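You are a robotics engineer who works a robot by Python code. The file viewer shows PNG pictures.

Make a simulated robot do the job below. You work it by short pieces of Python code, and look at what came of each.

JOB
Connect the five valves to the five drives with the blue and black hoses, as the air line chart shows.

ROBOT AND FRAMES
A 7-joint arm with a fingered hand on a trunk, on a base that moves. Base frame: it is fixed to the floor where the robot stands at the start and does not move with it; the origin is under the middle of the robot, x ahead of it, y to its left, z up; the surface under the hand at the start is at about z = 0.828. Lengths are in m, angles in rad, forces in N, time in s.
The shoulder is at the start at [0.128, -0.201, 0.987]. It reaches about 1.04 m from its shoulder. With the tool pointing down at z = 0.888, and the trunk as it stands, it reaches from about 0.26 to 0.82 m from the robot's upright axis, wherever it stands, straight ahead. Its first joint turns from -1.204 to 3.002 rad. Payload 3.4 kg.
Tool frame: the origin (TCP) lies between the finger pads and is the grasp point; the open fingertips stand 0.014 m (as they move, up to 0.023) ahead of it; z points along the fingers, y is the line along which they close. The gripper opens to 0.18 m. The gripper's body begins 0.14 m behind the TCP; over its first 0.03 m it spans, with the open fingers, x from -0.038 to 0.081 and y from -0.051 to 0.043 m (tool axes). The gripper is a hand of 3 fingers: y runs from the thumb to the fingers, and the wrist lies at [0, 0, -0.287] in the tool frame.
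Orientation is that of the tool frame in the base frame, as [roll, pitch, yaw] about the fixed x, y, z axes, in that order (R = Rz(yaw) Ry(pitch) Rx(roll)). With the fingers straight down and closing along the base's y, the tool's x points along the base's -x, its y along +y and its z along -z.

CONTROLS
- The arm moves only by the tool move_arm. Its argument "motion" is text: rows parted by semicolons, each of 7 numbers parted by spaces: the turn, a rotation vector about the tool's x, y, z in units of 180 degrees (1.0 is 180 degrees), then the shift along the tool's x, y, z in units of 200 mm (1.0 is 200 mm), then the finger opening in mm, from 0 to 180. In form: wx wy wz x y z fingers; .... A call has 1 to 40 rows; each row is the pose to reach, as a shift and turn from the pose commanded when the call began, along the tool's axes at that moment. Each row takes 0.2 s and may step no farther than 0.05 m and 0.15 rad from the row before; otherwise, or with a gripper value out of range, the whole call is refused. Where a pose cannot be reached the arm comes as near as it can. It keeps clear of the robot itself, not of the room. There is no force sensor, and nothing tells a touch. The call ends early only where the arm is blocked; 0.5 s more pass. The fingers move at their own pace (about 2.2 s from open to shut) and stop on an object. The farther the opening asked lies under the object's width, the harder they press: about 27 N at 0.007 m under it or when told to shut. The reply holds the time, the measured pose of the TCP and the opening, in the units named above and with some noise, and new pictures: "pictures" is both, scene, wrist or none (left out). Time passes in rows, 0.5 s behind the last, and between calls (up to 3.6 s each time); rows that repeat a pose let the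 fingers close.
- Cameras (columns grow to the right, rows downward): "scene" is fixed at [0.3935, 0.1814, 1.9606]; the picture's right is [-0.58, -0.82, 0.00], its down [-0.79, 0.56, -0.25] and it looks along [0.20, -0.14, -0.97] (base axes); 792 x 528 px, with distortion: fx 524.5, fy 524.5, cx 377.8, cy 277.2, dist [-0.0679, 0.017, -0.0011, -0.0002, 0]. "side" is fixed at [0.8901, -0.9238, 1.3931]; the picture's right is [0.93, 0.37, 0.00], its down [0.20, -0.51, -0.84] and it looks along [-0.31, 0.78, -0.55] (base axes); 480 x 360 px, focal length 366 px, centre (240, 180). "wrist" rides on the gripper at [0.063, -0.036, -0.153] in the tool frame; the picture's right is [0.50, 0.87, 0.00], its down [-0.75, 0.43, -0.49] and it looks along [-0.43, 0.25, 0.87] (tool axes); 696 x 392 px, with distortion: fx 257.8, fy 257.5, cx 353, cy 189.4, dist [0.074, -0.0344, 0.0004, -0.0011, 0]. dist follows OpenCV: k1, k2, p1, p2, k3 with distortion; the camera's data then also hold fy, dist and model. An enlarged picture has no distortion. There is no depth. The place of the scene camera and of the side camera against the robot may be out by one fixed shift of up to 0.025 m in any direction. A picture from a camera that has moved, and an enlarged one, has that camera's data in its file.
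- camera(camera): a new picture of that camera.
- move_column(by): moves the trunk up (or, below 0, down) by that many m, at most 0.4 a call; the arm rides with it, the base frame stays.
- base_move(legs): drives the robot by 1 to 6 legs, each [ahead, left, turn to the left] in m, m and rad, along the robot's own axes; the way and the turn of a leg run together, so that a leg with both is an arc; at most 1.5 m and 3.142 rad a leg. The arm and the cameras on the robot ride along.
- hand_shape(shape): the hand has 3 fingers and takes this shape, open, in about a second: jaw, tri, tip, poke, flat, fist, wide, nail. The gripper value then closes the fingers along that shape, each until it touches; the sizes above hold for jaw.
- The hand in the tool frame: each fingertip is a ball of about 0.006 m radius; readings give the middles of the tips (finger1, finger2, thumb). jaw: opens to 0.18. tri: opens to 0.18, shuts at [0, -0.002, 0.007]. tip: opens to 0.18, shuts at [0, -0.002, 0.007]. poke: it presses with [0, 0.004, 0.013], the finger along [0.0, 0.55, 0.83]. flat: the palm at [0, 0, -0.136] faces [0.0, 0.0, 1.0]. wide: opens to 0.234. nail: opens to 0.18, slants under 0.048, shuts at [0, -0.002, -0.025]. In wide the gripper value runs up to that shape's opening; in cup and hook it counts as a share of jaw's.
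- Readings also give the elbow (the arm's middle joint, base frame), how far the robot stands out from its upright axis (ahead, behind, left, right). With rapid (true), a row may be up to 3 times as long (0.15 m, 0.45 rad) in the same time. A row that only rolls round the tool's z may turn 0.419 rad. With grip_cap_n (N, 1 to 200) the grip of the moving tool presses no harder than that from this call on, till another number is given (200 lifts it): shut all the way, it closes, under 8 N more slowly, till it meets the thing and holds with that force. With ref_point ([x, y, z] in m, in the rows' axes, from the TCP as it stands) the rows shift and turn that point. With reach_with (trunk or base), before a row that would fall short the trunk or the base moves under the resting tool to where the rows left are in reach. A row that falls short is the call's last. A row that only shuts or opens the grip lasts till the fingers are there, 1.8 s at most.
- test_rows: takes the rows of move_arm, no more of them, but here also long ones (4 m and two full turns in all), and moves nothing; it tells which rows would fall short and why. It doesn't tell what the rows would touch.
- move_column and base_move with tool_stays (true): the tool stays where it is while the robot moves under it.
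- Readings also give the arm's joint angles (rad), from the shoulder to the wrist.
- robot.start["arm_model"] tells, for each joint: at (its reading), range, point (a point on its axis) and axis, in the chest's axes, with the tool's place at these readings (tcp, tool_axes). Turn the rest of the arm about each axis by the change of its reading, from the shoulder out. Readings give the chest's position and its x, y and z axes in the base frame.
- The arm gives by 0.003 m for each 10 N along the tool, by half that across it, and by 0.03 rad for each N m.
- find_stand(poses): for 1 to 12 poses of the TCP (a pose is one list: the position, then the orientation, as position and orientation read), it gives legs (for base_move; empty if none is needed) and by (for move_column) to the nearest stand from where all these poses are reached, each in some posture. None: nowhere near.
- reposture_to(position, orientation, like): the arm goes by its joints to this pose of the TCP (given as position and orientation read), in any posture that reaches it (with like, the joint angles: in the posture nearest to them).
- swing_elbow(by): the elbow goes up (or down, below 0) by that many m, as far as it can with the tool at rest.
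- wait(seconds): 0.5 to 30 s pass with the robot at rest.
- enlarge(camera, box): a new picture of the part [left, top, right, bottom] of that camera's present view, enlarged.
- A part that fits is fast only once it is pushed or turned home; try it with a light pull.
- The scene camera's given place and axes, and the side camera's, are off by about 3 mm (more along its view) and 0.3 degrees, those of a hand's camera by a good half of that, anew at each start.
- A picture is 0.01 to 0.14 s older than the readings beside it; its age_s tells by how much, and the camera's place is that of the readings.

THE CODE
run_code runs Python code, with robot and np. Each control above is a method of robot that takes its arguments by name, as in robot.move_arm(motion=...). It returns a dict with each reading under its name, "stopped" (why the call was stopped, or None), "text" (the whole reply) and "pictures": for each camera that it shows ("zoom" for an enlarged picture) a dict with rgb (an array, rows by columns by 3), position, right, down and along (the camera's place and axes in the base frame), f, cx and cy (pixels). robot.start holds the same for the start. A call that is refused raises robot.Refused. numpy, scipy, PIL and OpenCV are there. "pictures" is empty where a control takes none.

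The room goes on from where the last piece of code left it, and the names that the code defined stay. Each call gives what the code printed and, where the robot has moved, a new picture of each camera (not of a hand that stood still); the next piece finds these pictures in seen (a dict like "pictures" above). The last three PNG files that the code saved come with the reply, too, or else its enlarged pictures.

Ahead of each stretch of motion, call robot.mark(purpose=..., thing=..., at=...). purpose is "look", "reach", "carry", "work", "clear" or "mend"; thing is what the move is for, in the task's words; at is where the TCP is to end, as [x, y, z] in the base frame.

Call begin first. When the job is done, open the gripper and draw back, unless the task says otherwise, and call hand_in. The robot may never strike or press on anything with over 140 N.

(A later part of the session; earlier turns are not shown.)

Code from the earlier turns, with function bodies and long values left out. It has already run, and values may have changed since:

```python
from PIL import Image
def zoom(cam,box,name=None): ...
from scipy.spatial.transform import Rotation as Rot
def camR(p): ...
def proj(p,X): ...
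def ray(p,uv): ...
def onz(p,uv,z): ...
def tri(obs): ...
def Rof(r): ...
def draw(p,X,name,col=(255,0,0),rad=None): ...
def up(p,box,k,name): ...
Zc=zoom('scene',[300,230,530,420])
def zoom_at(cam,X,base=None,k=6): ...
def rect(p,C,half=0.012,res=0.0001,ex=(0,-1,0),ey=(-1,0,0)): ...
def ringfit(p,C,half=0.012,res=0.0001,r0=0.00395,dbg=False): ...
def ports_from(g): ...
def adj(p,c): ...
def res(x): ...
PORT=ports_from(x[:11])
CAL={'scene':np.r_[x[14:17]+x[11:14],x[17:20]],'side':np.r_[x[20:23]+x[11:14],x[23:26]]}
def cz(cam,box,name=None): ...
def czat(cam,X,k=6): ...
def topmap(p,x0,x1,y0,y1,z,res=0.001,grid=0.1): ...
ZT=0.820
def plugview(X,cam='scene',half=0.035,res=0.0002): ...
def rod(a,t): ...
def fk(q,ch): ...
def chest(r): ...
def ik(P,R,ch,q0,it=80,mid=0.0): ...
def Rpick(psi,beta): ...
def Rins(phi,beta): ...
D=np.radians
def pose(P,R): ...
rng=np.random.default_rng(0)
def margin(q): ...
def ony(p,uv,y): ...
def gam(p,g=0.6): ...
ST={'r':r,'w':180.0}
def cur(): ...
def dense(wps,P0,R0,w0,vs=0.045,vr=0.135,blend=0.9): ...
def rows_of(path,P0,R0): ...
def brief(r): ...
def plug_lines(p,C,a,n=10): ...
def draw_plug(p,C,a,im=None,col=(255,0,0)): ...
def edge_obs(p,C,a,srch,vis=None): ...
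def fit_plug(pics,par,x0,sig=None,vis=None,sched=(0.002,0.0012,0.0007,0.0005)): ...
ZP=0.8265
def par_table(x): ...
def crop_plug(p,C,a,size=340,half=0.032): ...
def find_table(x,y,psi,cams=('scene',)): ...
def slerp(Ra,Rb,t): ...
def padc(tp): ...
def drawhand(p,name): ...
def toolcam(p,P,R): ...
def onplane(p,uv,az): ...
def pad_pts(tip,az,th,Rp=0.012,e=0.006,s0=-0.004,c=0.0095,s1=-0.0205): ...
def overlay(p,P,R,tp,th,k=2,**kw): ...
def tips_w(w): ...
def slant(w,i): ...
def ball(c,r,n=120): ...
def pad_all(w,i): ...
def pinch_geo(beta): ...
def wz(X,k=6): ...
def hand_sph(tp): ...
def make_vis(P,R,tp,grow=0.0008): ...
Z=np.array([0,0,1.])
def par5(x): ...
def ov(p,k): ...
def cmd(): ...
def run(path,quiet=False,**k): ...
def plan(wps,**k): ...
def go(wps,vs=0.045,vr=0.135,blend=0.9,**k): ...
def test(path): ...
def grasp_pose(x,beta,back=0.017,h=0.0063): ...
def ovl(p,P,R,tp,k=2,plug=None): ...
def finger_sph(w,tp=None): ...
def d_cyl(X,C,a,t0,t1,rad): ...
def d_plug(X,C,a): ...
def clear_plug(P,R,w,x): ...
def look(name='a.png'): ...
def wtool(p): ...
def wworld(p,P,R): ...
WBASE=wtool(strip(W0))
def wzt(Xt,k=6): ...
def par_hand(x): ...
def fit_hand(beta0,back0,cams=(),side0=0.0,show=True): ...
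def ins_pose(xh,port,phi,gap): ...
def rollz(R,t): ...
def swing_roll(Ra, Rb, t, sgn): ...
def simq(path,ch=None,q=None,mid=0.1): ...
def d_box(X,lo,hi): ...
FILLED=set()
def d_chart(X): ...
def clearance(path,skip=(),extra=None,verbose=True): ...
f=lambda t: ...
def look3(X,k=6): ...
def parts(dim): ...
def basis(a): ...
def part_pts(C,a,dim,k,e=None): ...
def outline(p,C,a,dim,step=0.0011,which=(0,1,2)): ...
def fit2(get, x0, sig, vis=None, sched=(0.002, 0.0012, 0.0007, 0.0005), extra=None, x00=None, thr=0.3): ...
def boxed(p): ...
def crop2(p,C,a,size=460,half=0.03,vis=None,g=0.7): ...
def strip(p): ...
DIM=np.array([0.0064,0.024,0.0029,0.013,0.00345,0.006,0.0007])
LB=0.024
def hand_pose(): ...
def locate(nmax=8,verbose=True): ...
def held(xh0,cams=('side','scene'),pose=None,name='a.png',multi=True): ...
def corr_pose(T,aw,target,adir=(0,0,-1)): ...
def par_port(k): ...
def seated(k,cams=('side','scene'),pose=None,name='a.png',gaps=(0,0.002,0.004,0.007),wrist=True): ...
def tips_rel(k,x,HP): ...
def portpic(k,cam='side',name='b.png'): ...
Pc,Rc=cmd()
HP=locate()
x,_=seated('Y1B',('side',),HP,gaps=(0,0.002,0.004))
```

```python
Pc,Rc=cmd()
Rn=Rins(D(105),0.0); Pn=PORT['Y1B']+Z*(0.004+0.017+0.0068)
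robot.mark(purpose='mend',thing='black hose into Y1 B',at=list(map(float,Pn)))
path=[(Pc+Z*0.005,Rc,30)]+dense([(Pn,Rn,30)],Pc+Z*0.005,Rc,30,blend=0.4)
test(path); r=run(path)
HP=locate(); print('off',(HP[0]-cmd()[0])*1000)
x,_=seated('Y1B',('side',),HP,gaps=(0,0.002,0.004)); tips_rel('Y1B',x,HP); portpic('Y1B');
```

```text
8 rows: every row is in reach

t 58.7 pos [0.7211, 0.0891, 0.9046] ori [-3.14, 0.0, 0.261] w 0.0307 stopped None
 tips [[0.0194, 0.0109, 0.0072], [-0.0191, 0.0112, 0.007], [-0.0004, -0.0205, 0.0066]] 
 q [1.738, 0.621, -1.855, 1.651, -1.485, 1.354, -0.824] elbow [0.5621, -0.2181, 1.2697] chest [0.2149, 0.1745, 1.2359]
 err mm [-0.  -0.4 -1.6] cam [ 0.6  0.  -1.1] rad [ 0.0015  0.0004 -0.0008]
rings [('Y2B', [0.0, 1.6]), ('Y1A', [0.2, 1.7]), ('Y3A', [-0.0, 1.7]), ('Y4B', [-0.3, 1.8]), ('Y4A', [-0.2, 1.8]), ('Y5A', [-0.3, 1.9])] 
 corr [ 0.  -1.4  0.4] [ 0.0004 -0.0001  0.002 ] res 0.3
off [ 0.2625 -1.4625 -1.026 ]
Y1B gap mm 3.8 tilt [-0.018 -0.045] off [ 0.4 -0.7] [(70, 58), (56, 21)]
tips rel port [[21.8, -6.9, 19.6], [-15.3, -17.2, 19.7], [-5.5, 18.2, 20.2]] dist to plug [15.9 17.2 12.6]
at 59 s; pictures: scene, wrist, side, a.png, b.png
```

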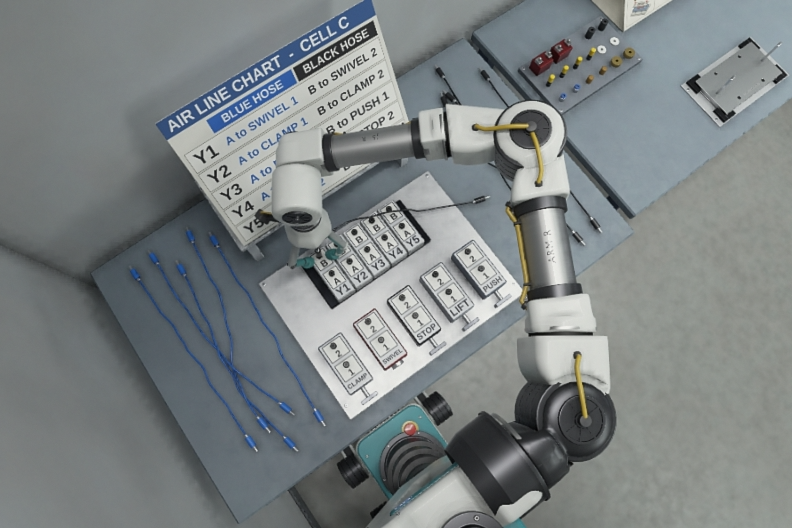

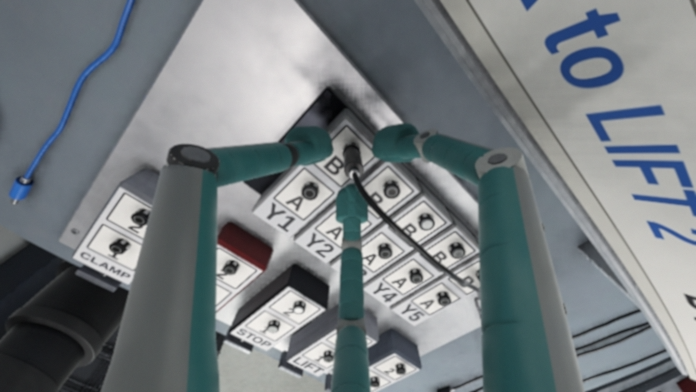

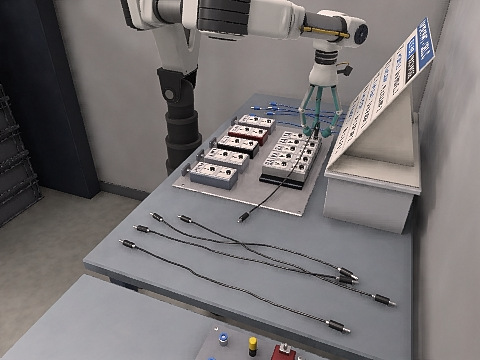

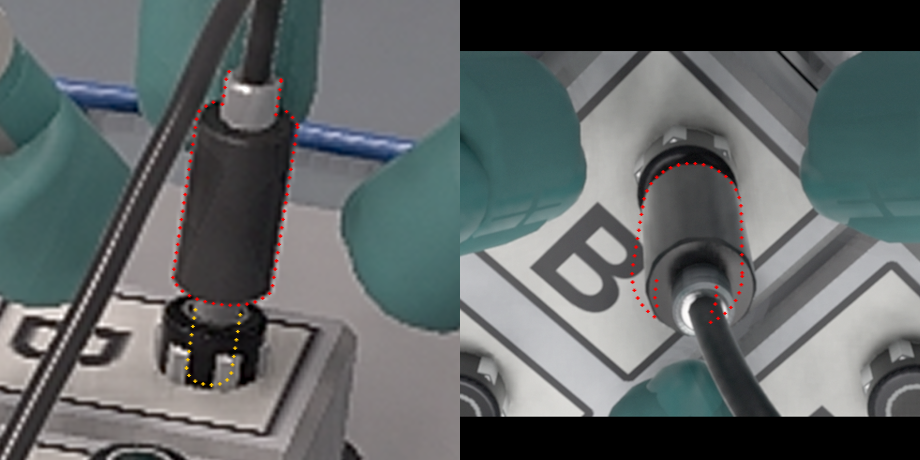

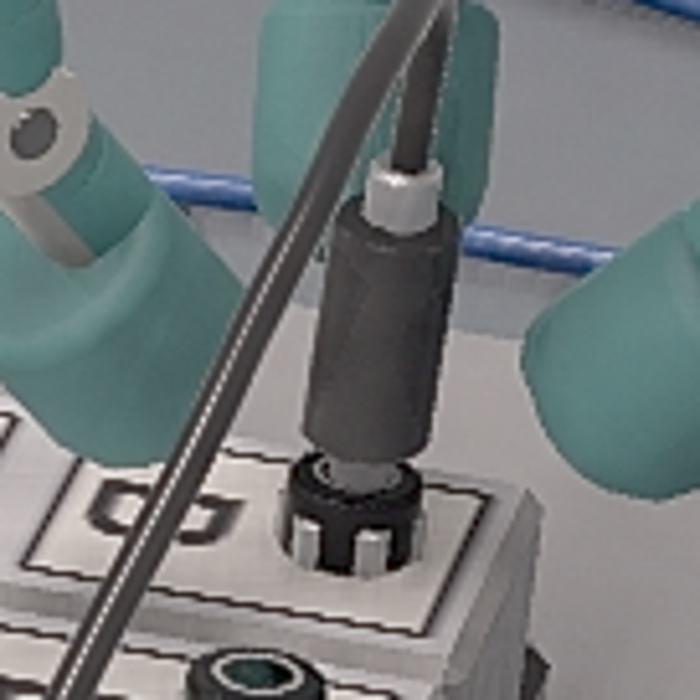

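```python
def seated(k,cams=('side','scene'),pose=None,name='a.png',gaps=(0.002,0.004,0.006),wrist=True,tilts=((0,0),(-0.04,0.04),(0.04,0.04),(0.04,-0.04),(-0.04,-0.04))):
    P,R=hand_pose() if pose is None else pose; tp=np.array(ST['r']['fingertips']); vis=make_vis(P,R,tp,grow=0.0003); X=PORT[k]+Z*0.012
    pics=[boxed(czat(c,X)) for c in cams]
    if wrist: pics.append(boxed(wworld(zoom_at('wrist',X,wworld(WBASE,P,R)),P,R)))
    pf=par_port(k); top=PORT[k][2]
    def vis2(o,X): return vis(o,X)*(X[:,2]>top+0.0003)
    get=lambda x:[(p,*pf(x),DIM,vis2) for p in pics]; best=None; x00=np.array([0.004,0,0,0,0]); sig=np.array([.004,.05,.05,.0005,.0005])
    for tl in tilts:
        x,q,o=fit2(get,[0.004,*tl,0,0],sig,sched=(0.0012,0.0006),x00=x00); s_=sum(b_ for a_,b_ in q)
        if best is None or s_>best[0]: best=(s_,x,q)
    tl=best[1][1:]
    for g in gaps:
        x,q,o=fit2(get,[g,*tl],sig,sched=(0.001,0.0005),x00=x00); s_=sum(b_ for a_,b_ in q)
        if s_>best[0]: best=(s_,x,q)
    _,x,q=best; print(k,'gap mm %.1f'%(x[0]*1000),'tilt',np.round(x[1:3],3),'off',np.round(x[3:]*1000,1),q)
    im=np.hstack([crop2(p,C,a,vis=vis2) for p,C,a,_,_ in get(x)])
    if name: Image.fromarray(im).save(name)
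    return x,im
x,_=seated('Y1B',('side',),HP,name='c.png')
ST['cmd']=HP; C,a=par_port('Y1B')(x); Pc,Rc=cmd()
Pn=C-a*0.018+Z*0.0068-np.array([0.0002,0,0])
r=run([(Pn,Rc,20),(Pn,Rc,4),(Pn,Rc,4),(Pn-Z*0.003,Rc,4),(Pn-Z*0.006,Rc,4),(Pn-Z*0.009,Rc,4)],grip_cap_n=15)
HP=locate(); print('off',(HP[0]-cmd()[0])*1000)
x,_=seated('Y1B',('side',),HP,gaps=(0,0.002,0.004)); tips_rel('Y1B',x,HP); portpic('Y1B');
```

```text
Y1B gap mm 4.2 tilt [-0.027  0.05 ] off [ 0.4 -0. ] [(71, 53), (58, 47)]
t 61.2 pos [0.7222, 0.0903, 0.9051] ori [-3.135, -0.004, 0.263] w 0.0108 stopped None
 tips [[0.0079, 0.0045, 0.0054], [-0.0103, 0.0058, 0.0059], [0.0004, -0.0079, 0.0057]] 
 q [1.742, 0.618, -1.869, 1.646, -1.482, 1.337, -0.827] elbow [0.5589, -0.2192, 1.2711] chest [0.2118, 0.1748, 1.2375]
 err mm [0.3 1.9 6.7] cam [-1.   1.8  6.7] rad [ 0.0054 -0.0024 -0.    ]
rings [('Y2B', [-0.3, 1.3]), ('Y1A', [-0.4, 1.1]), ('Y3A', [-0.2, 1.1]), ('Y4A', [-0.1, 1.2]), ('CLAMP2', [-1.3, 1.1]), ('Y5A', [-0.1, 1.3])] 
 corr [ 0.3 -1.2 -0.1] [-0.0015 -0.0022 -0.0012] res 0.4
off [0.0822 1.1305 6.3809]
Y1B gap mm 3.6 tilt [-0.013  0.044] off [ 0.2 -0.1] [(40, 34), (27, 21)]
tips rel port [[9.7, -2.3, 21.0], [-7.5, -8.2, 20.4], [-0.7, 7.8, 20.7]] dist to plug [2.9 4.4 2.5]
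at 61 s; pictures: scene, wrist, side, c.png, a.png, b.png
```

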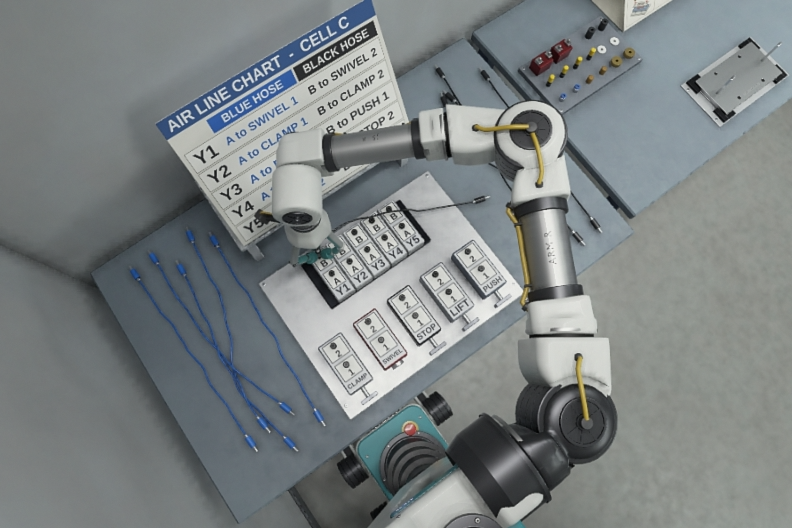

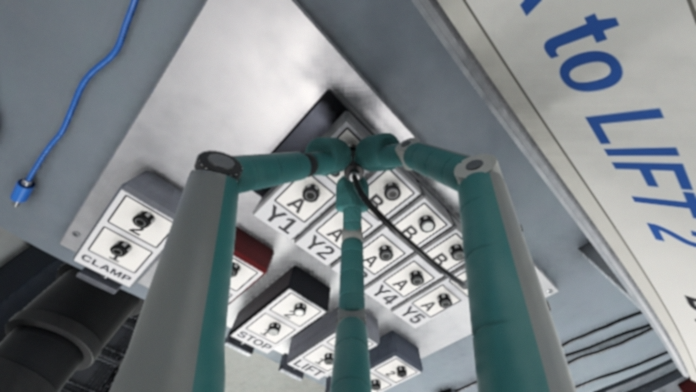

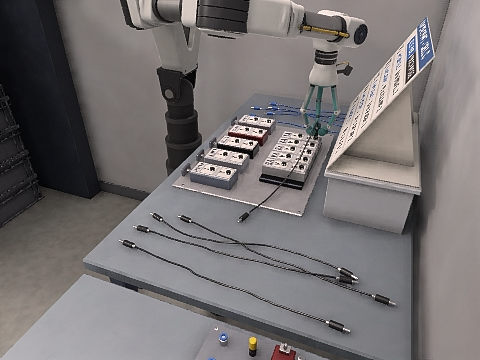

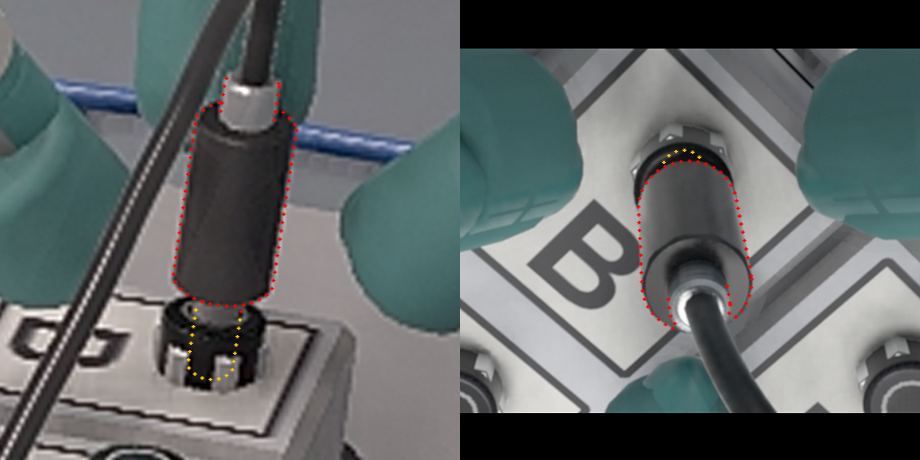

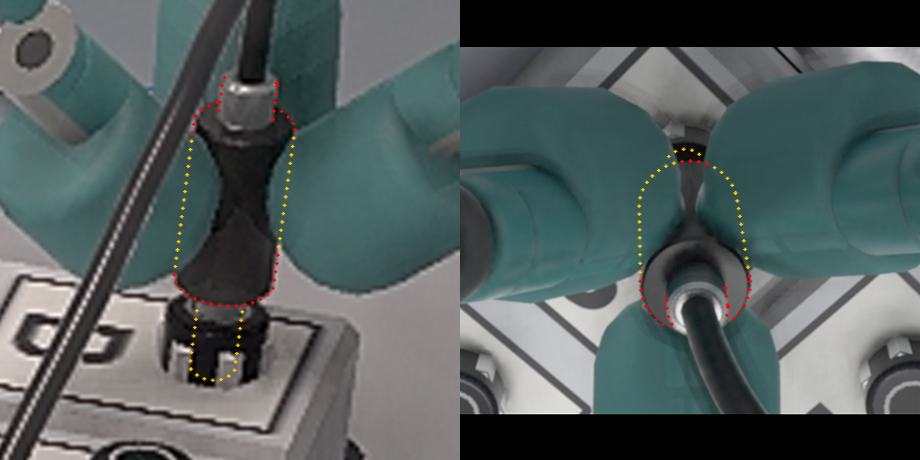

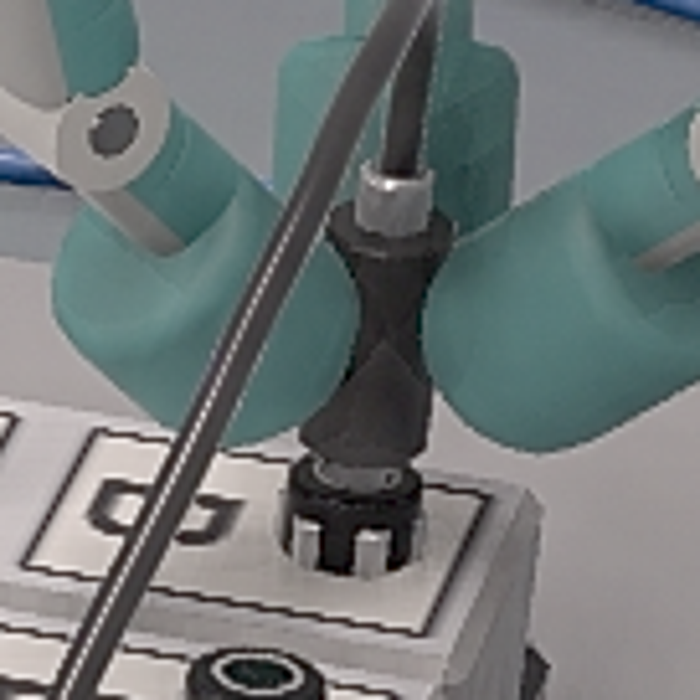

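```python
Pc,Rc=cmd()
robot.mark(purpose='work',thing='black hose in Y1 B, light pull',at=list(map(float,Pc+Z*0.011)))
r=run([(Pc+Z*0.005,Rc,4),(Pc+Z*0.009,Rc,4),(Pc+Z*0.0115,Rc,4)],grip_cap_n=10)
HP=locate(); print('off',(HP[0]-cmd()[0])*1000)
x,_=seated('Y1B',('side',),HP,gaps=(0.002,0.004,0.006,0.008)); tips_rel('Y1B',x,HP); portpic('Y1B');
Image.fromarray(topmap(adj(robot.camera(camera='scene')['pictures']['scene'],CAL['scene']),0.35,1.02,-0.56,0.3,ZP,0.001)).save('c.png')
```

```text
t 62.3 pos [0.7213, 0.0903, 0.9085] ori [-3.137, -0.003, 0.262] w 0.0089 stopped None
 tips [[0.0079, 0.0045, 0.0054], [-0.0103, 0.0058, 0.0059], [0.0, -0.0081, 0.0064]] 
 q [1.749, 0.623, -1.866, 1.655, -1.477, 1.344, -0.824] elbow [0.5594, -0.2192, 1.272] chest [0.2151, 0.1738, 1.2375]
 err mm [-0.6  1.9 -1.4] cam [-1.2  0.9 -1.9] rad [ 0.0032 -0.002  -0.001 ]
rings [('Y2B', [-0.5, 1.1]), ('Y1A', [-0.6, 1.3]), ('Y3A', [-0.7, 1.0]), ('Y4A', [-0.7, 0.9]), ('CLAMP2', [-1.0, 1.6]), ('Y5A', [-0.8, 0.8])] 
 corr [ 0.4 -1.3 -0.4] [-0.0001 -0.0007  0.0006] res 0.2
off [-0.4421  0.3723 -2.2667]
Y1B gap mm 3.9 tilt [0.002 0.045] off [-0.  -0.1] [(39, 36), (25, 19)]
tips rel port [[9.2, -3.0, 23.9], [-8.1, -9.0, 23.3], [-1.7, 7.1, 22.9]] dist to plug [3.  4.8 2. ]
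at 62 s; pictures: scene, wrist, side, a.png, b.png, c.png
```

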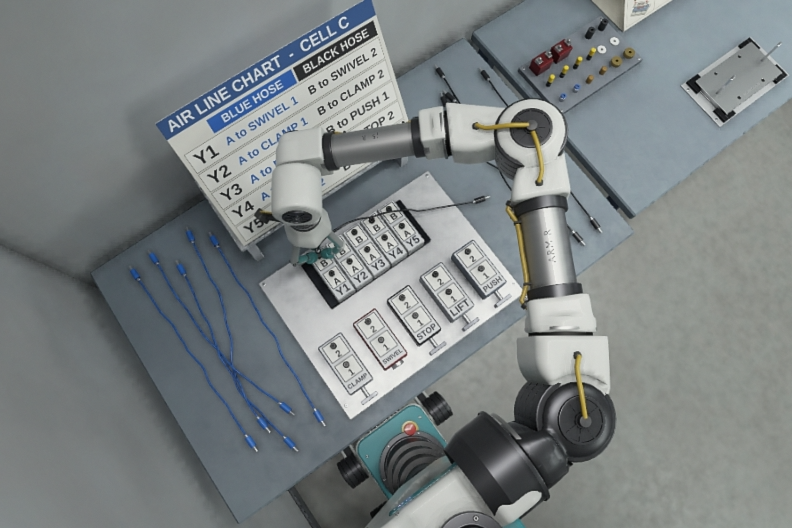

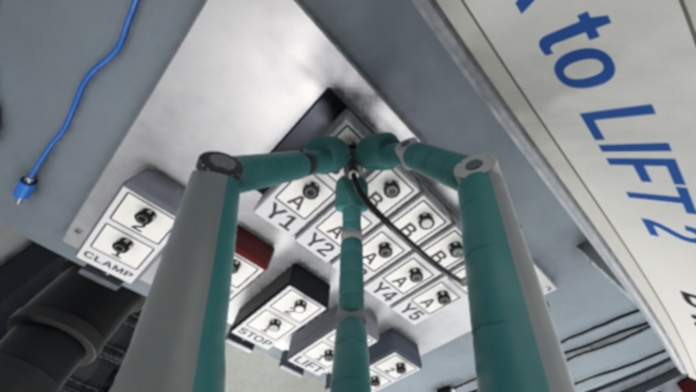

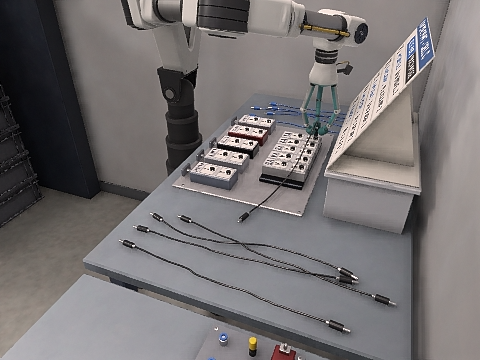

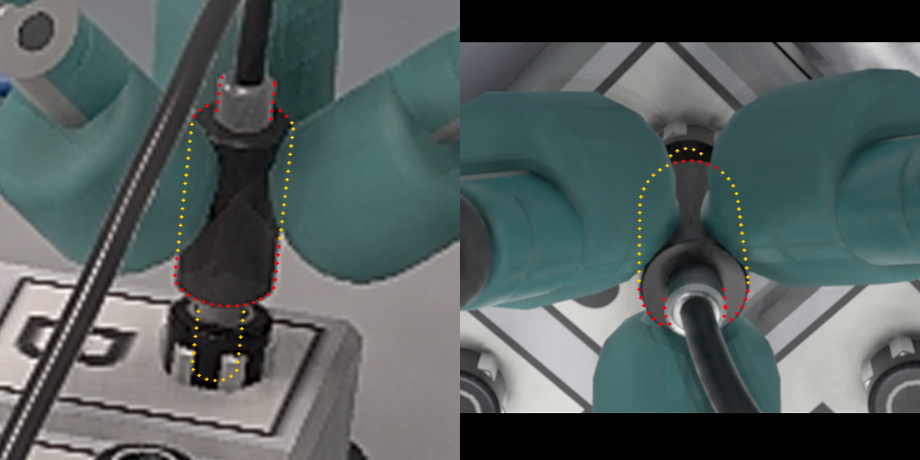

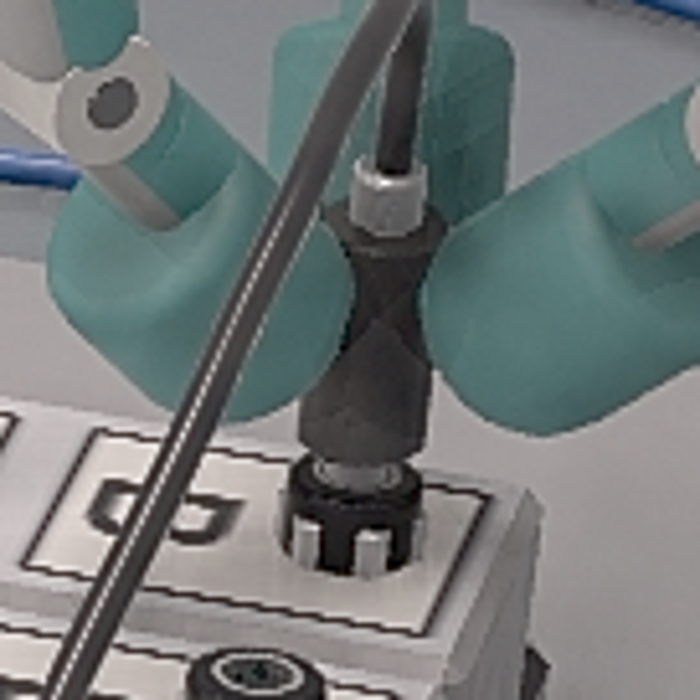

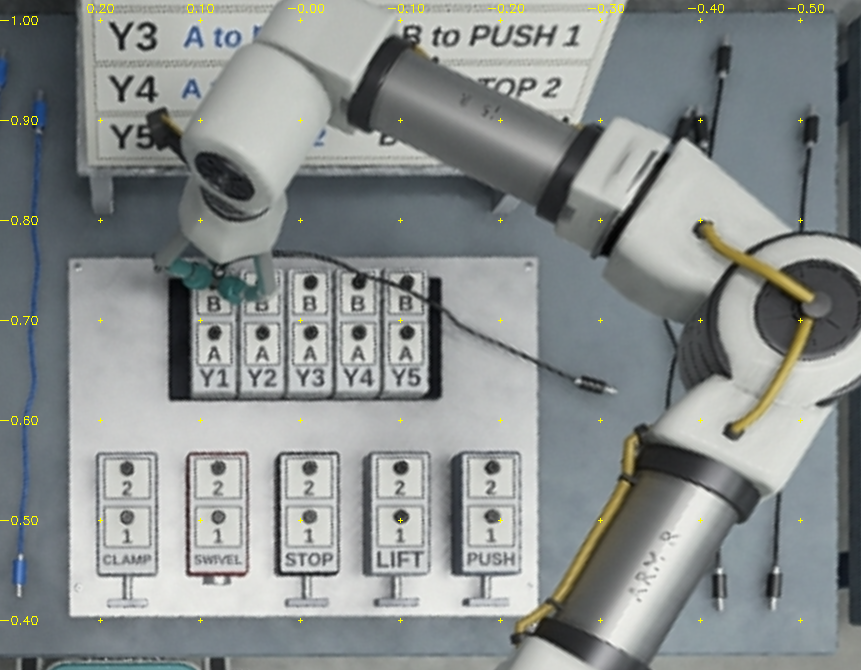

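```python
def par_free(x):
    a=np.array([np.cos(x[3])*np.cos(x[4]),np.sin(x[3])*np.cos(x[4]),np.sin(x[4])]); return np.array(x[:3])+a*LB/2,a
def find_plug(x,y,psi,z=ZP,cams=('scene','side'),name='a.png',wrist=False,sigz=0.002,search=0.004,pose=None):
    P,R=hand_pose() if pose is None else pose; vis=make_vis(P,R,np.array(ST['r']['fingertips'])); X=np.array([x,y,z])
    pics=[boxed(czat(c,X)) for c in cams]
    if wrist: pics.append(boxed(wworld(zoom_at('wrist',X,wworld(WBASE,P,R)),P,R)))
    get=lambda x:[(p,*par_free(x),DIM,vis) for p in pics]; x00=np.array([x,y,z,psi,0]); sig=np.array([.006,.006,sigz,.2,sigz*25]); cands=[]
    a=np.array([np.cos(psi),np.sin(psi)]); s_=np.array([-a[1],a[0]])
    for da,ds in ([(0,0),(1,0),(-1,0),(0,1),(0,-1)] if search else [(0,0)]):
        x0=x00.copy(); x0[:2]+=(a*da+s_*ds)*search
        xx,q,o=fit2(get,x0,sig,sched=(0.003,0.0015,0.0008,0.0005),x00=x00); cands.append((sum(b_ for a_,b_ in q),xx,q))
    _,xx,q=max(cands,key=lambda c:c[0]); print('plug',xx[:3],'psi %.1f pitch %.1f'%(np.degrees(xx[3])%360,np.degrees(xx[4])),q)
    if name: Image.fromarray(np.hstack([crop2(p,C,a,380,vis=vis) for p,C,a,_,_ in get(xx)])).save(name)
    return xx
xt=find_plug(0.6365,-0.2915,D(252))
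def postures(P,R,n=40,ch=None):
    ch=chest(ST['r']) if ch is None else ch; out=[]
    for i in range(n):
        q0=np.array([rng.uniform(0.5,2.3),rng.uniform(-0.2,1.3),rng.uniform(-2.4,2.0),rng.uniform(0.8,2),rng.uniform(-2.5,2.5),rng.uniform(-1.8,1.8),rng.uniform(-2.5,2.5)])
        q,e=ik(np.array(P),R,ch,q0,60)
        if e<1e-3: out.append(np.r_[q,fk(q,ch)[2][3]])
    out=np.array(out); return out[np.lexsort((out[:,8],out[:,5]>0))] if len(out) else out
Pg,Rg=grasp_pose(xt[[0,1,3]],D(45),0.016)
print(np.round(postures(Pg,Rg),2))
print(np.round(postures(PORT['SWIVEL2']+Z*0.025,Rins(D(250),D(43))),2))
```

```text
plug [ 0.6341 -0.2916  0.826 ] psi 254.0 pitch -0.2 [(93, 73), (87, 77)]
[[ 1.32  1.03 -1.8   2.    1.04 -1.97 -0.24  0.45 -0.34  1.16]
 [ 1.32  1.03 -1.8   2.    1.04 -1.97 -0.24  0.45 -0.34  1.16]
 [ 1.34  1.03 -1.82  2.    1.05 -1.97 -0.23  0.45 -0.34  1.17]
 [ 1.34  1.03 -1.83  2.    1.05 -1.96 -0.23  0.45 -0.34  1.17]
 [ 1.46  1.01 -1.97  2.01  1.1  -1.91 -0.2   0.46 -0.33  1.19]
 [ 1.52  1.   -2.05  2.01  1.12 -1.87 -0.18  0.46 -0.33  1.2 ]
 [ 1.78  0.9  -2.39  2.02  1.25 -1.69 -0.11  0.49 -0.31  1.26]
 [ 1.85  0.85 -2.49  2.02  1.29 -1.62 -0.09  0.5  -0.3   1.28]
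 [ 0.35 -0.03  0.1   1.67 -0.92 -1.97 -1.76  0.38 -0.02  0.88]
 [ 0.35 -0.03  0.1   1.67 -0.92 -1.97 -1.76  0.38 -0.02  0.88]
 [ 0.35 -0.03  0.11  1.67 -0.92 -1.97 -1.76  0.38 -0.02  0.88]
 [ 0.35 -0.03  0.11  1.67 -0.92 -1.97 -1.76  0.38 -0.02  0.88]
 [ 0.39 -0.17  0.26  1.66 -1.08 -1.84 -1.85  0.39  0.03  0.89]
 [ 0.49 -0.36  0.49  1.64 -1.29 -1.63 -1.94  0.41  0.1   0.92]
 [ 1.67  0.92 -2.13  1.65 -1.97  1.75  2.64  0.49 -0.31  1.23]
 [ 1.78  0.86 -2.31  1.64 -1.88  1.65  2.68  0.5  -0.3   1.26]
 [ 1.9   0.75 -2.53  1.64 -1.75  1.51  2.71  0.52 -0.27  1.3 ]
 [ 1.91  0.75 -2.54  1.64 -1.75  1.51  2.71  0.52 -0.27  1.3 ]
 [ 1.91  0.75 -2.54  1.64 -1.75  1.51  2.71  0.52 -0.27  1.3 ]
 [ 0.33 -0.05  0.31  2.    2.1   1.97  0.98  0.37 -0.01  0.88]
 [ 0.35 -0.12  0.36  2.01  2.04  1.91  0.95  0.38  0.01  0.88]
 [ 0.36 -0.15  0.38  2.01  2.02  1.88  0.93  0.38  0.02  0.88]
 [ 0.37 -0.17  0.4   2.01  2.    1.85  0.92  0.38  0.03  0.88]
 [ 1.98 -0.29  2.52  1.79 -0.2   0.45  1.98  0.59  0.07  1.35]
 [ 1.97 -0.29  2.52  1.8  -0.19  0.44  1.97  0.59  0.07  1.35]
 [ 0.42 -0.3   0.51  2.02  1.91  1.72  0.87  0.39  0.07  0.9 ]
 [ 1.96 -0.32  2.49  1.81 -0.1   0.43  1.9   0.59  0.08  1.34]
 [ 0.45 -0.36  0.57  2.02  1.86  1.65  0.85  0.4   0.1   0.91]
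 [ 0.45 -0.36  0.57  2.02  1.86  1.65  0.85  0.4   0.1   0.91]
 [ 0.45 -0.36  0.57  2.02  1.86  1.64  0.85  0.4   0.1   0.91]
 [ 0.46 -0.37  0.57  2.02  1.86  1.64  0.84  0.4   0.1   0.91]
 [ 0.46 -0.37  0.57  2.02  1.86  1.64  0.84  0.4   0.1   0.91]
 [ 0.46 -0.37  0.58  2.02  1.86  1.64  0.84  0.4   0.1   0.91]]
[[ 0.91  1.43 -1.34  2.33 -1.63  0.61  2.67  0.3  -0.4   1.19]
 [ 1.67  1.4  -2.14  2.33 -1.6   0.48  2.68  0.32 -0.4   1.22]
 [ 0.46  1.39 -0.85  2.33 -1.65  0.69  2.65  0.29 -0.4   1.16]
 [-1.12  1.81  0.61  2.33 -1.57  0.38  2.68  0.34 -0.39  1.26]
 [ 2.02  1.33 -2.54  2.33 -1.57  0.38  2.68  0.34 -0.39  1.26]
 [ 2.02  1.33 -2.54  2.33 -1.57  0.38  2.68  0.34 -0.39  1.26]
 [ 2.02  1.33 -2.54  2.33 -1.57  0.38  2.68  0.34 -0.39  1.26]
 [-0.12  0.51  0.17  2.34 -1.92  1.64  2.4   0.21 -0.21  0.9 ]
 [-0.1   0.35  0.25  2.35 -1.98  1.79  2.33  0.21 -0.16  0.88]]
at 62 s; pictures: a.png
```

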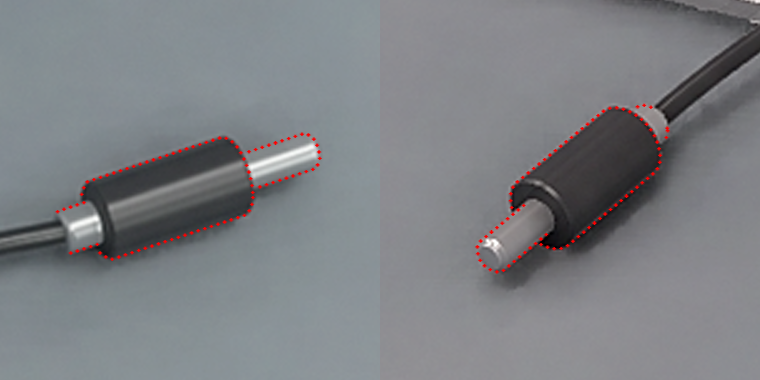

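```python
def yaw_interp(Ra,Rb,t,turn):
    # turn: wanted sense/size of the turn about the vertical (rad); the rest is slerped
    Rb0=Rot.from_rotvec([0,0,-turn]).as_matrix()@Rb
    return Rot.from_rotvec([0,0,turn*t]).as_matrix()@slerp(Ra,Rb0,t)
def thumb_az(R): return np.arctan2(R[1,0],R[0,0])+np.pi/2
def turn_to(Ra,Rb,sgn):
    d=(thumb_az(Rb)-thumb_az(Ra)+np.pi)%(2*np.pi)-np.pi
    return d+sgn*2*np.pi if sgn and np.sign(d)!=sgn else d
def rebase(pose=None,k=0.75):
    P,R=hand_pose() if pose is None else pose; Pc,Rc=cmd(); ST['cmd']=(Pc+(P-Pc)*k,slerp(Rc,R,k))
def pregrasp(Pg,Rg): return Pg-Rg[:,2]*0.018+Z*0.006
FILLED.add('Y1B')
Pc,Rc=cmd(); Pg,Rg=grasp_pose(xt[[0,1,3]],D(44),0.016); pre=pregrasp(Pg,Rg); tn=turn_to(Rc,Rg,-1); print(np.degrees(tn))
f=lambda t:yaw_interp(Rc,Rg,t,tn)
p1=[(Pc-Z*0.002,Rc,30)]+dense([(Pc+Z*0.06,Rc,30,0.6),([0.70,0.04,1.03],f(0.15),30),([0.66,-0.12,1.03],f(0.55),24),([0.655,-0.245,0.93],f(0.93),24),(pre+Z*0.02,Rg,24,0.7),(pre,Rg,24,0.4)],Pc-Z*0.002,Rc,30,vr=0.14)
clearance(p1[4:]); t=test(p1); print(np.round(simq(p1)[::4],2))
```

```text
-211.10510755072073
clear mm: [('table', np.float64(17.5), 29), ('board', np.float64(18.0), 29), ('PUSH', np.float64(40.8), 29), ('stand', np.float64(51.1), 0), ('chart', np.float64(51.4), 0)]
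34 rows: would fall short: row 28, 29, 30, 31, 32, 33, 34 (row 28: joint 7 at its end (1 is at the shoulder); short by 0.003 m and 1.152 rad; another posture of the arm reaches the last pose; with reach_with the robot looks for a place from which the rows are in reach)

[[ 1.71  0.63 -1.82  1.63 -1.5   1.38 -0.84  0.    0.56 -0.22  1.26]
 [ 1.79  0.69 -1.75  1.67 -1.42  1.47 -0.74  0.    0.54 -0.24  1.29]
 [ 1.86  0.91 -1.7   1.82 -1.39  1.46 -0.27  0.    0.48 -0.31  1.3 ]
 [ 1.86  1.14 -1.65  2.03 -1.54  1.42  0.26  0.    0.42 -0.36  1.28]
 [ 1.84  1.3  -1.6   2.19 -1.71  1.45  0.8   0.    0.36 -0.39  1.27]
 [ 1.8   1.3  -1.61  2.27 -1.93  1.61  1.4   0.    0.36 -0.39  1.26]
 [ 1.79  1.14 -1.77  2.18 -2.07  1.82  1.97  0.    0.42 -0.36  1.26]
 [ 1.77  0.99 -1.95  1.91 -2.03  1.89  2.43  0.    0.47 -0.33  1.26]
 [ 1.63  0.93 -2.    1.68 -2.    1.86  2.62  0.    0.49 -0.31  1.23]]
at 62 s; pictures: scene, wrist, side
```

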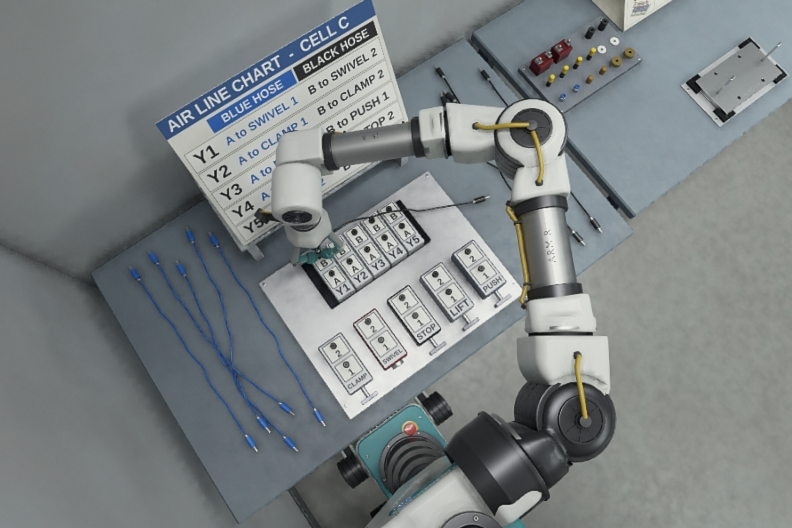

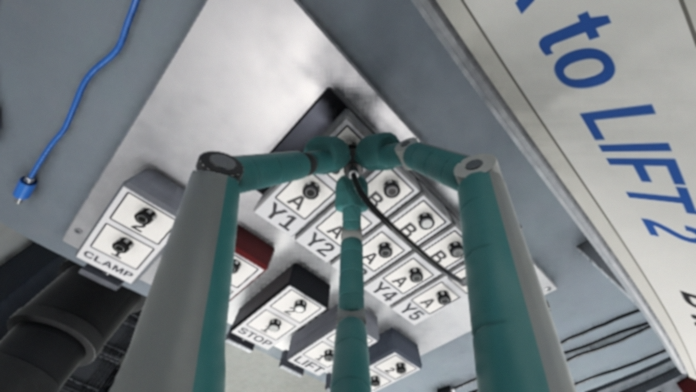

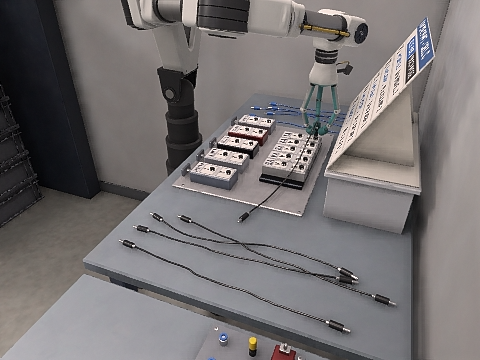

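```python
def rows_of(path,P0,R0):
    out=[];prev=np.zeros(3)
    for P,R,w in path:
        v=Rot.from_matrix(R0.T@R).as_rotvec(); n=np.linalg.norm(v)
        if n>1e-6:
            v2=v*(1-2*np.pi/n)
            if np.linalg.norm(v2-prev)<np.linalg.norm(v-prev): v=v2
        prev=v; out.append(' '.join(f'{x:.5f}' for x in np.r_[v/np.pi,R0.T@(P-P0)/0.2])+f' {w:.1f}')
    return '; '.join(out)
try: t=test(p1)
except Exception as e: print(e)
```

```text
34 rows: every row is in reach
at 62 s; pictures: scene, wrist, side
```

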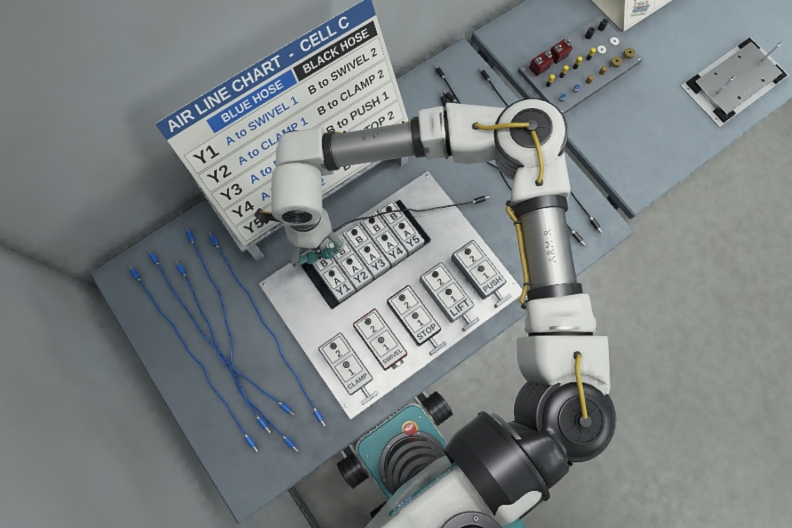

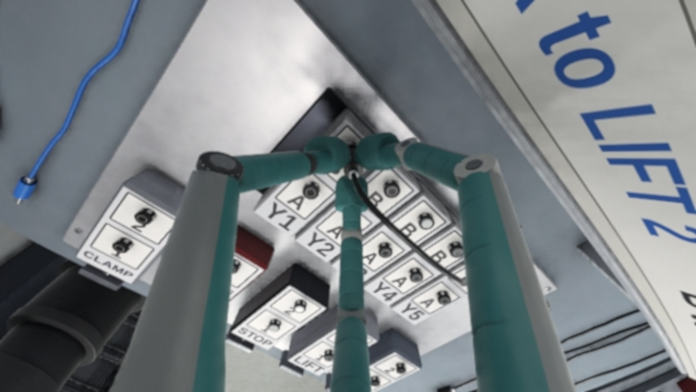

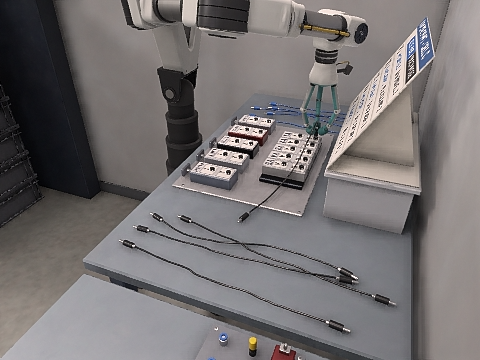

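```python
Pc,Rc=cmd()
robot.mark(purpose='clear',thing='black hose in Y1 B',at=list(map(float,Pc+Z*0.07)))
r=run([(Pc-Z*0.002,Rc,30),(Pc+Z*0.008,Rc,30),(Pc+Z*0.035,Rc,30),(Pc+Z*0.07,Rc,30)],grip_cap_n=5)
p1=plan([([0.70,0.04,1.03],f(0.15),30),([0.66,-0.12,1.03],f(0.55),24),([0.655,-0.245,0.93],f(0.93),24),(pre+Z*0.02,Rg,24,0.7),(pre,Rg,24,0.4)],vr=0.14)
t=test(p1); assert 'every row' in t
robot.mark(purpose='reach',thing='black hose, second plug',at=list(map(float,Pg)))
r=run(p1)
xt2=find_plug(*xt[[0,1,3]],cams=(),wrist=True,sigz=0.0001,search=0,name='a.png')
xt3=find_plug(*xt[[0,1,3]],search=0,name='b.png')
```

```text
t 63.7 pos [0.721, 0.0875, 0.9795] ori [-3.137, -0.003, 0.262] w 0.0307 stopped None
 tips [[0.0181, 0.01, 0.007], [-0.0187, 0.0115, 0.0072], [0.0004, -0.0208, 0.0073]] 
 q [1.838, 0.637, -1.803, 1.656, -1.4, 1.457, -0.84] elbow [0.5517, -0.2215, 1.3013] chest [0.2131, 0.1738, 1.2366]
 err mm [-0.9 -0.9 -0.4] cam [-0.8 -0.2  0.5] rad [ 0.0032 -0.002  -0.001 ]
31 rows: every row is in reach

t 70.3 pos [0.6364, -0.2726, 0.8538] ori [-2.34, -0.002, 2.858] w 0.0236 stopped None
 tips [[0.0173, 0.009, 0.0077], [-0.0157, 0.0096, 0.0073], [0.0005, -0.0188, 0.0078]] 
 q [1.646, 0.927, -2.009, 1.695, -1.984, 1.873, 2.653] elbow [0.4884, -0.312, 1.2206] chest [0.2158, 0.1723, 1.2287]
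 err mm [-2.4  2.8 -0.9] cam [-0.6  2.8 -1.3] rad [ 0.0018  0.0016 -0.0037]
plug [ 0.6336 -0.2926  0.8266] psi 254.2 pitch 0.0 [(81, 62)]
plug [ 0.6341 -0.2916  0.8259] psi 253.8 pitch -0.1 [(66, 48), (86, 69)]
at 70 s; pictures: scene, wrist, side, a.png, b.png
```

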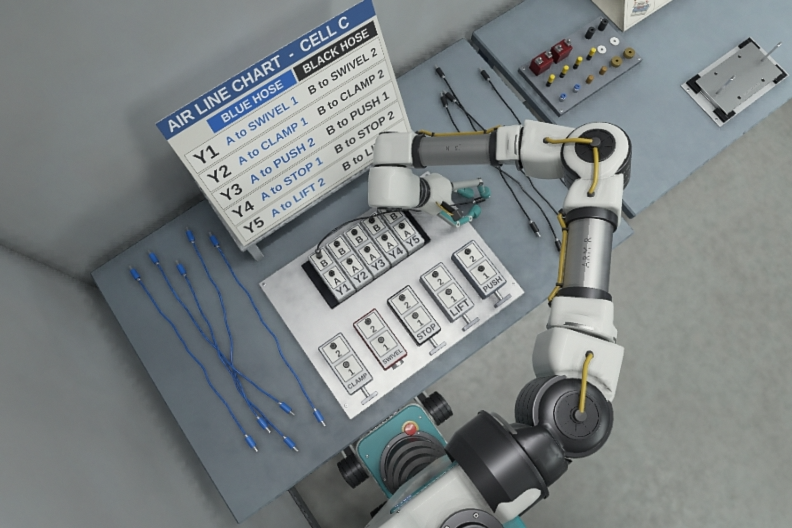

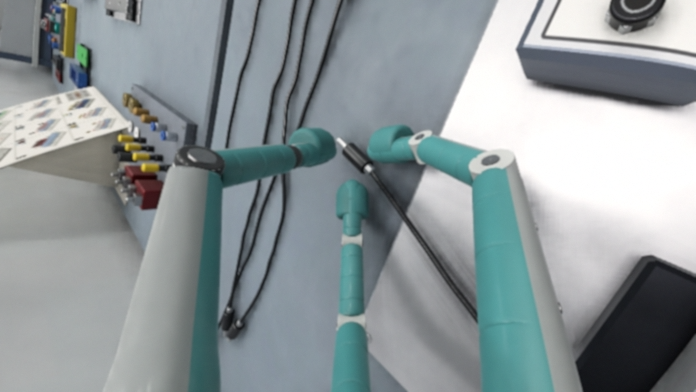

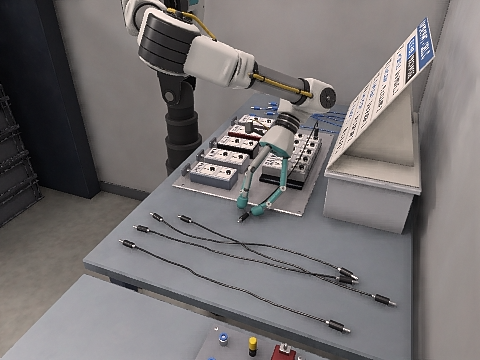

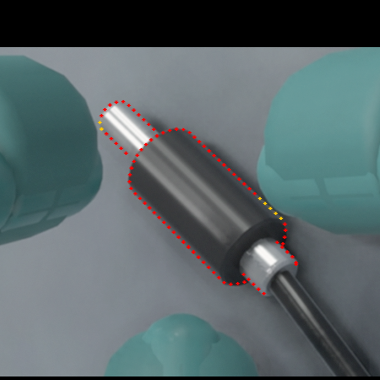

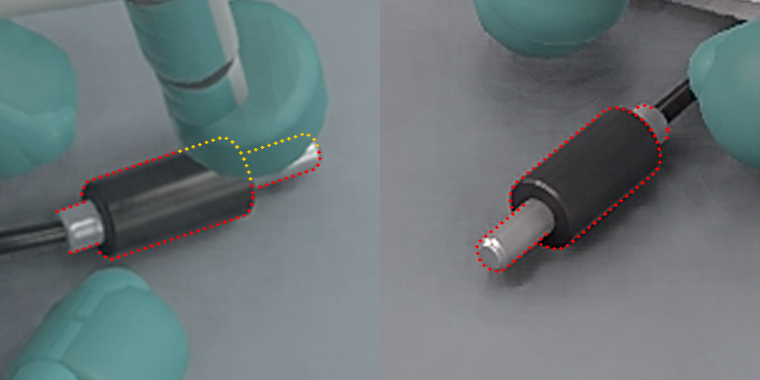

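```python
def pinch(x,beta,back=0.016,press=0.0007,thing='hose',lift=0.025,lift_dir=(0,0,0),w0=24,zt=None):
    Pg,Rg=grasp_pose(x,beta,back)
    if zt is not None: Pg=Pg+Z*(zt-ZT)
    robot.mark(purpose='reach',thing=thing,at=list(map(float,Pg)))
    path=plan([(Pg+Z*0.007-Rg[:,2]*0.002,Rg,w0,0.35),(Pg+Z*0.0005,Rg,w0,0.15)],blend=0.3)
    path+=[(Pg-Z*press,Rg,13.5),(Pg-Z*press,Rg,13.5)]
    r=run(path,grip_cap_n=5); tp=np.array(r['fingertips']); span=tp[0,0]-tp[1,0]; print('span',span)
    if not 0.0195<span<0.027: print('unexpected span'); return False
    d=np.array(lift_dir,float)
    robot.mark(purpose='carry',thing=thing,at=list(map(float,Pg+Z*lift+d)))
    r=run([(Pg+Z*0.002,Rg,13.5),(Pg+Z*0.008+d*0.2,Rg,13.5),(Pg+Z*(lift*0.7)+d*0.6,Rg,13.5),(Pg+Z*lift+d,Rg,9)])
    return True
rebase(); xg=(xt2+xt3)[[0,1,3]]/2
ok=pinch(xg,D(44),thing='black hose, second plug',lift_dir=(0.001,0.004,0))
xh,T,aw,HP=held(np.array([0,0.005,0.007,D(43),0,0.015]),pose=hand_pose())
```

```text
t 72.0 pos [0.6343, -0.2886, 0.8356] ori [-2.34, -0.002, 2.858] w 0.0138 stopped None
 tips [[0.0119, 0.0051, 0.007], [-0.0103, 0.0051, 0.0064], [-0.0009, -0.0131, 0.0069]] 
 q [1.618, 0.948, -2.018, 1.676, -2.016, 1.834, 2.637] elbow [0.4806, -0.3148, 1.2143] chest [0.214, 0.1742, 1.2277]
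 err mm [-0.6 -0.3  0.1] cam [0.7 0.3 0.7] rad [ 0.0018  0.0016 -0.0038]
span 0.0222
t 73.4 pos [0.6358, -0.2846, 0.859] ori [-2.343, -0.002, 2.858] w 0.0114 stopped None
 tips [[0.0103, 0.0041, 0.0068], [-0.0111, 0.0036, 0.0072], [-0.0004, -0.008, 0.0067]] 
 q [1.656, 0.962, -2.0, 1.705, -2.0, 1.878, 2.623] elbow [0.4774, -0.319, 1.2257] chest [0.2144, 0.1735, 1.2289]
 err mm [-0.1 -0.3 -2.2] cam [ 0.6 -1.  -0.6] rad [ 0.0046  0.0007 -0.0038]
in hand M [0.3 4.  7.3] beta 39.4 side 1.4 back 15.4 shift [-0.1  0.6 -0. ] [(31, 27), (54, 41), (34, 23)] 
 tip [ 0.6265 -0.3137  0.8489] axis [-0.3026 -0.9494 -0.0845]
at 73 s; pictures: scene, wrist, side, a.png
```

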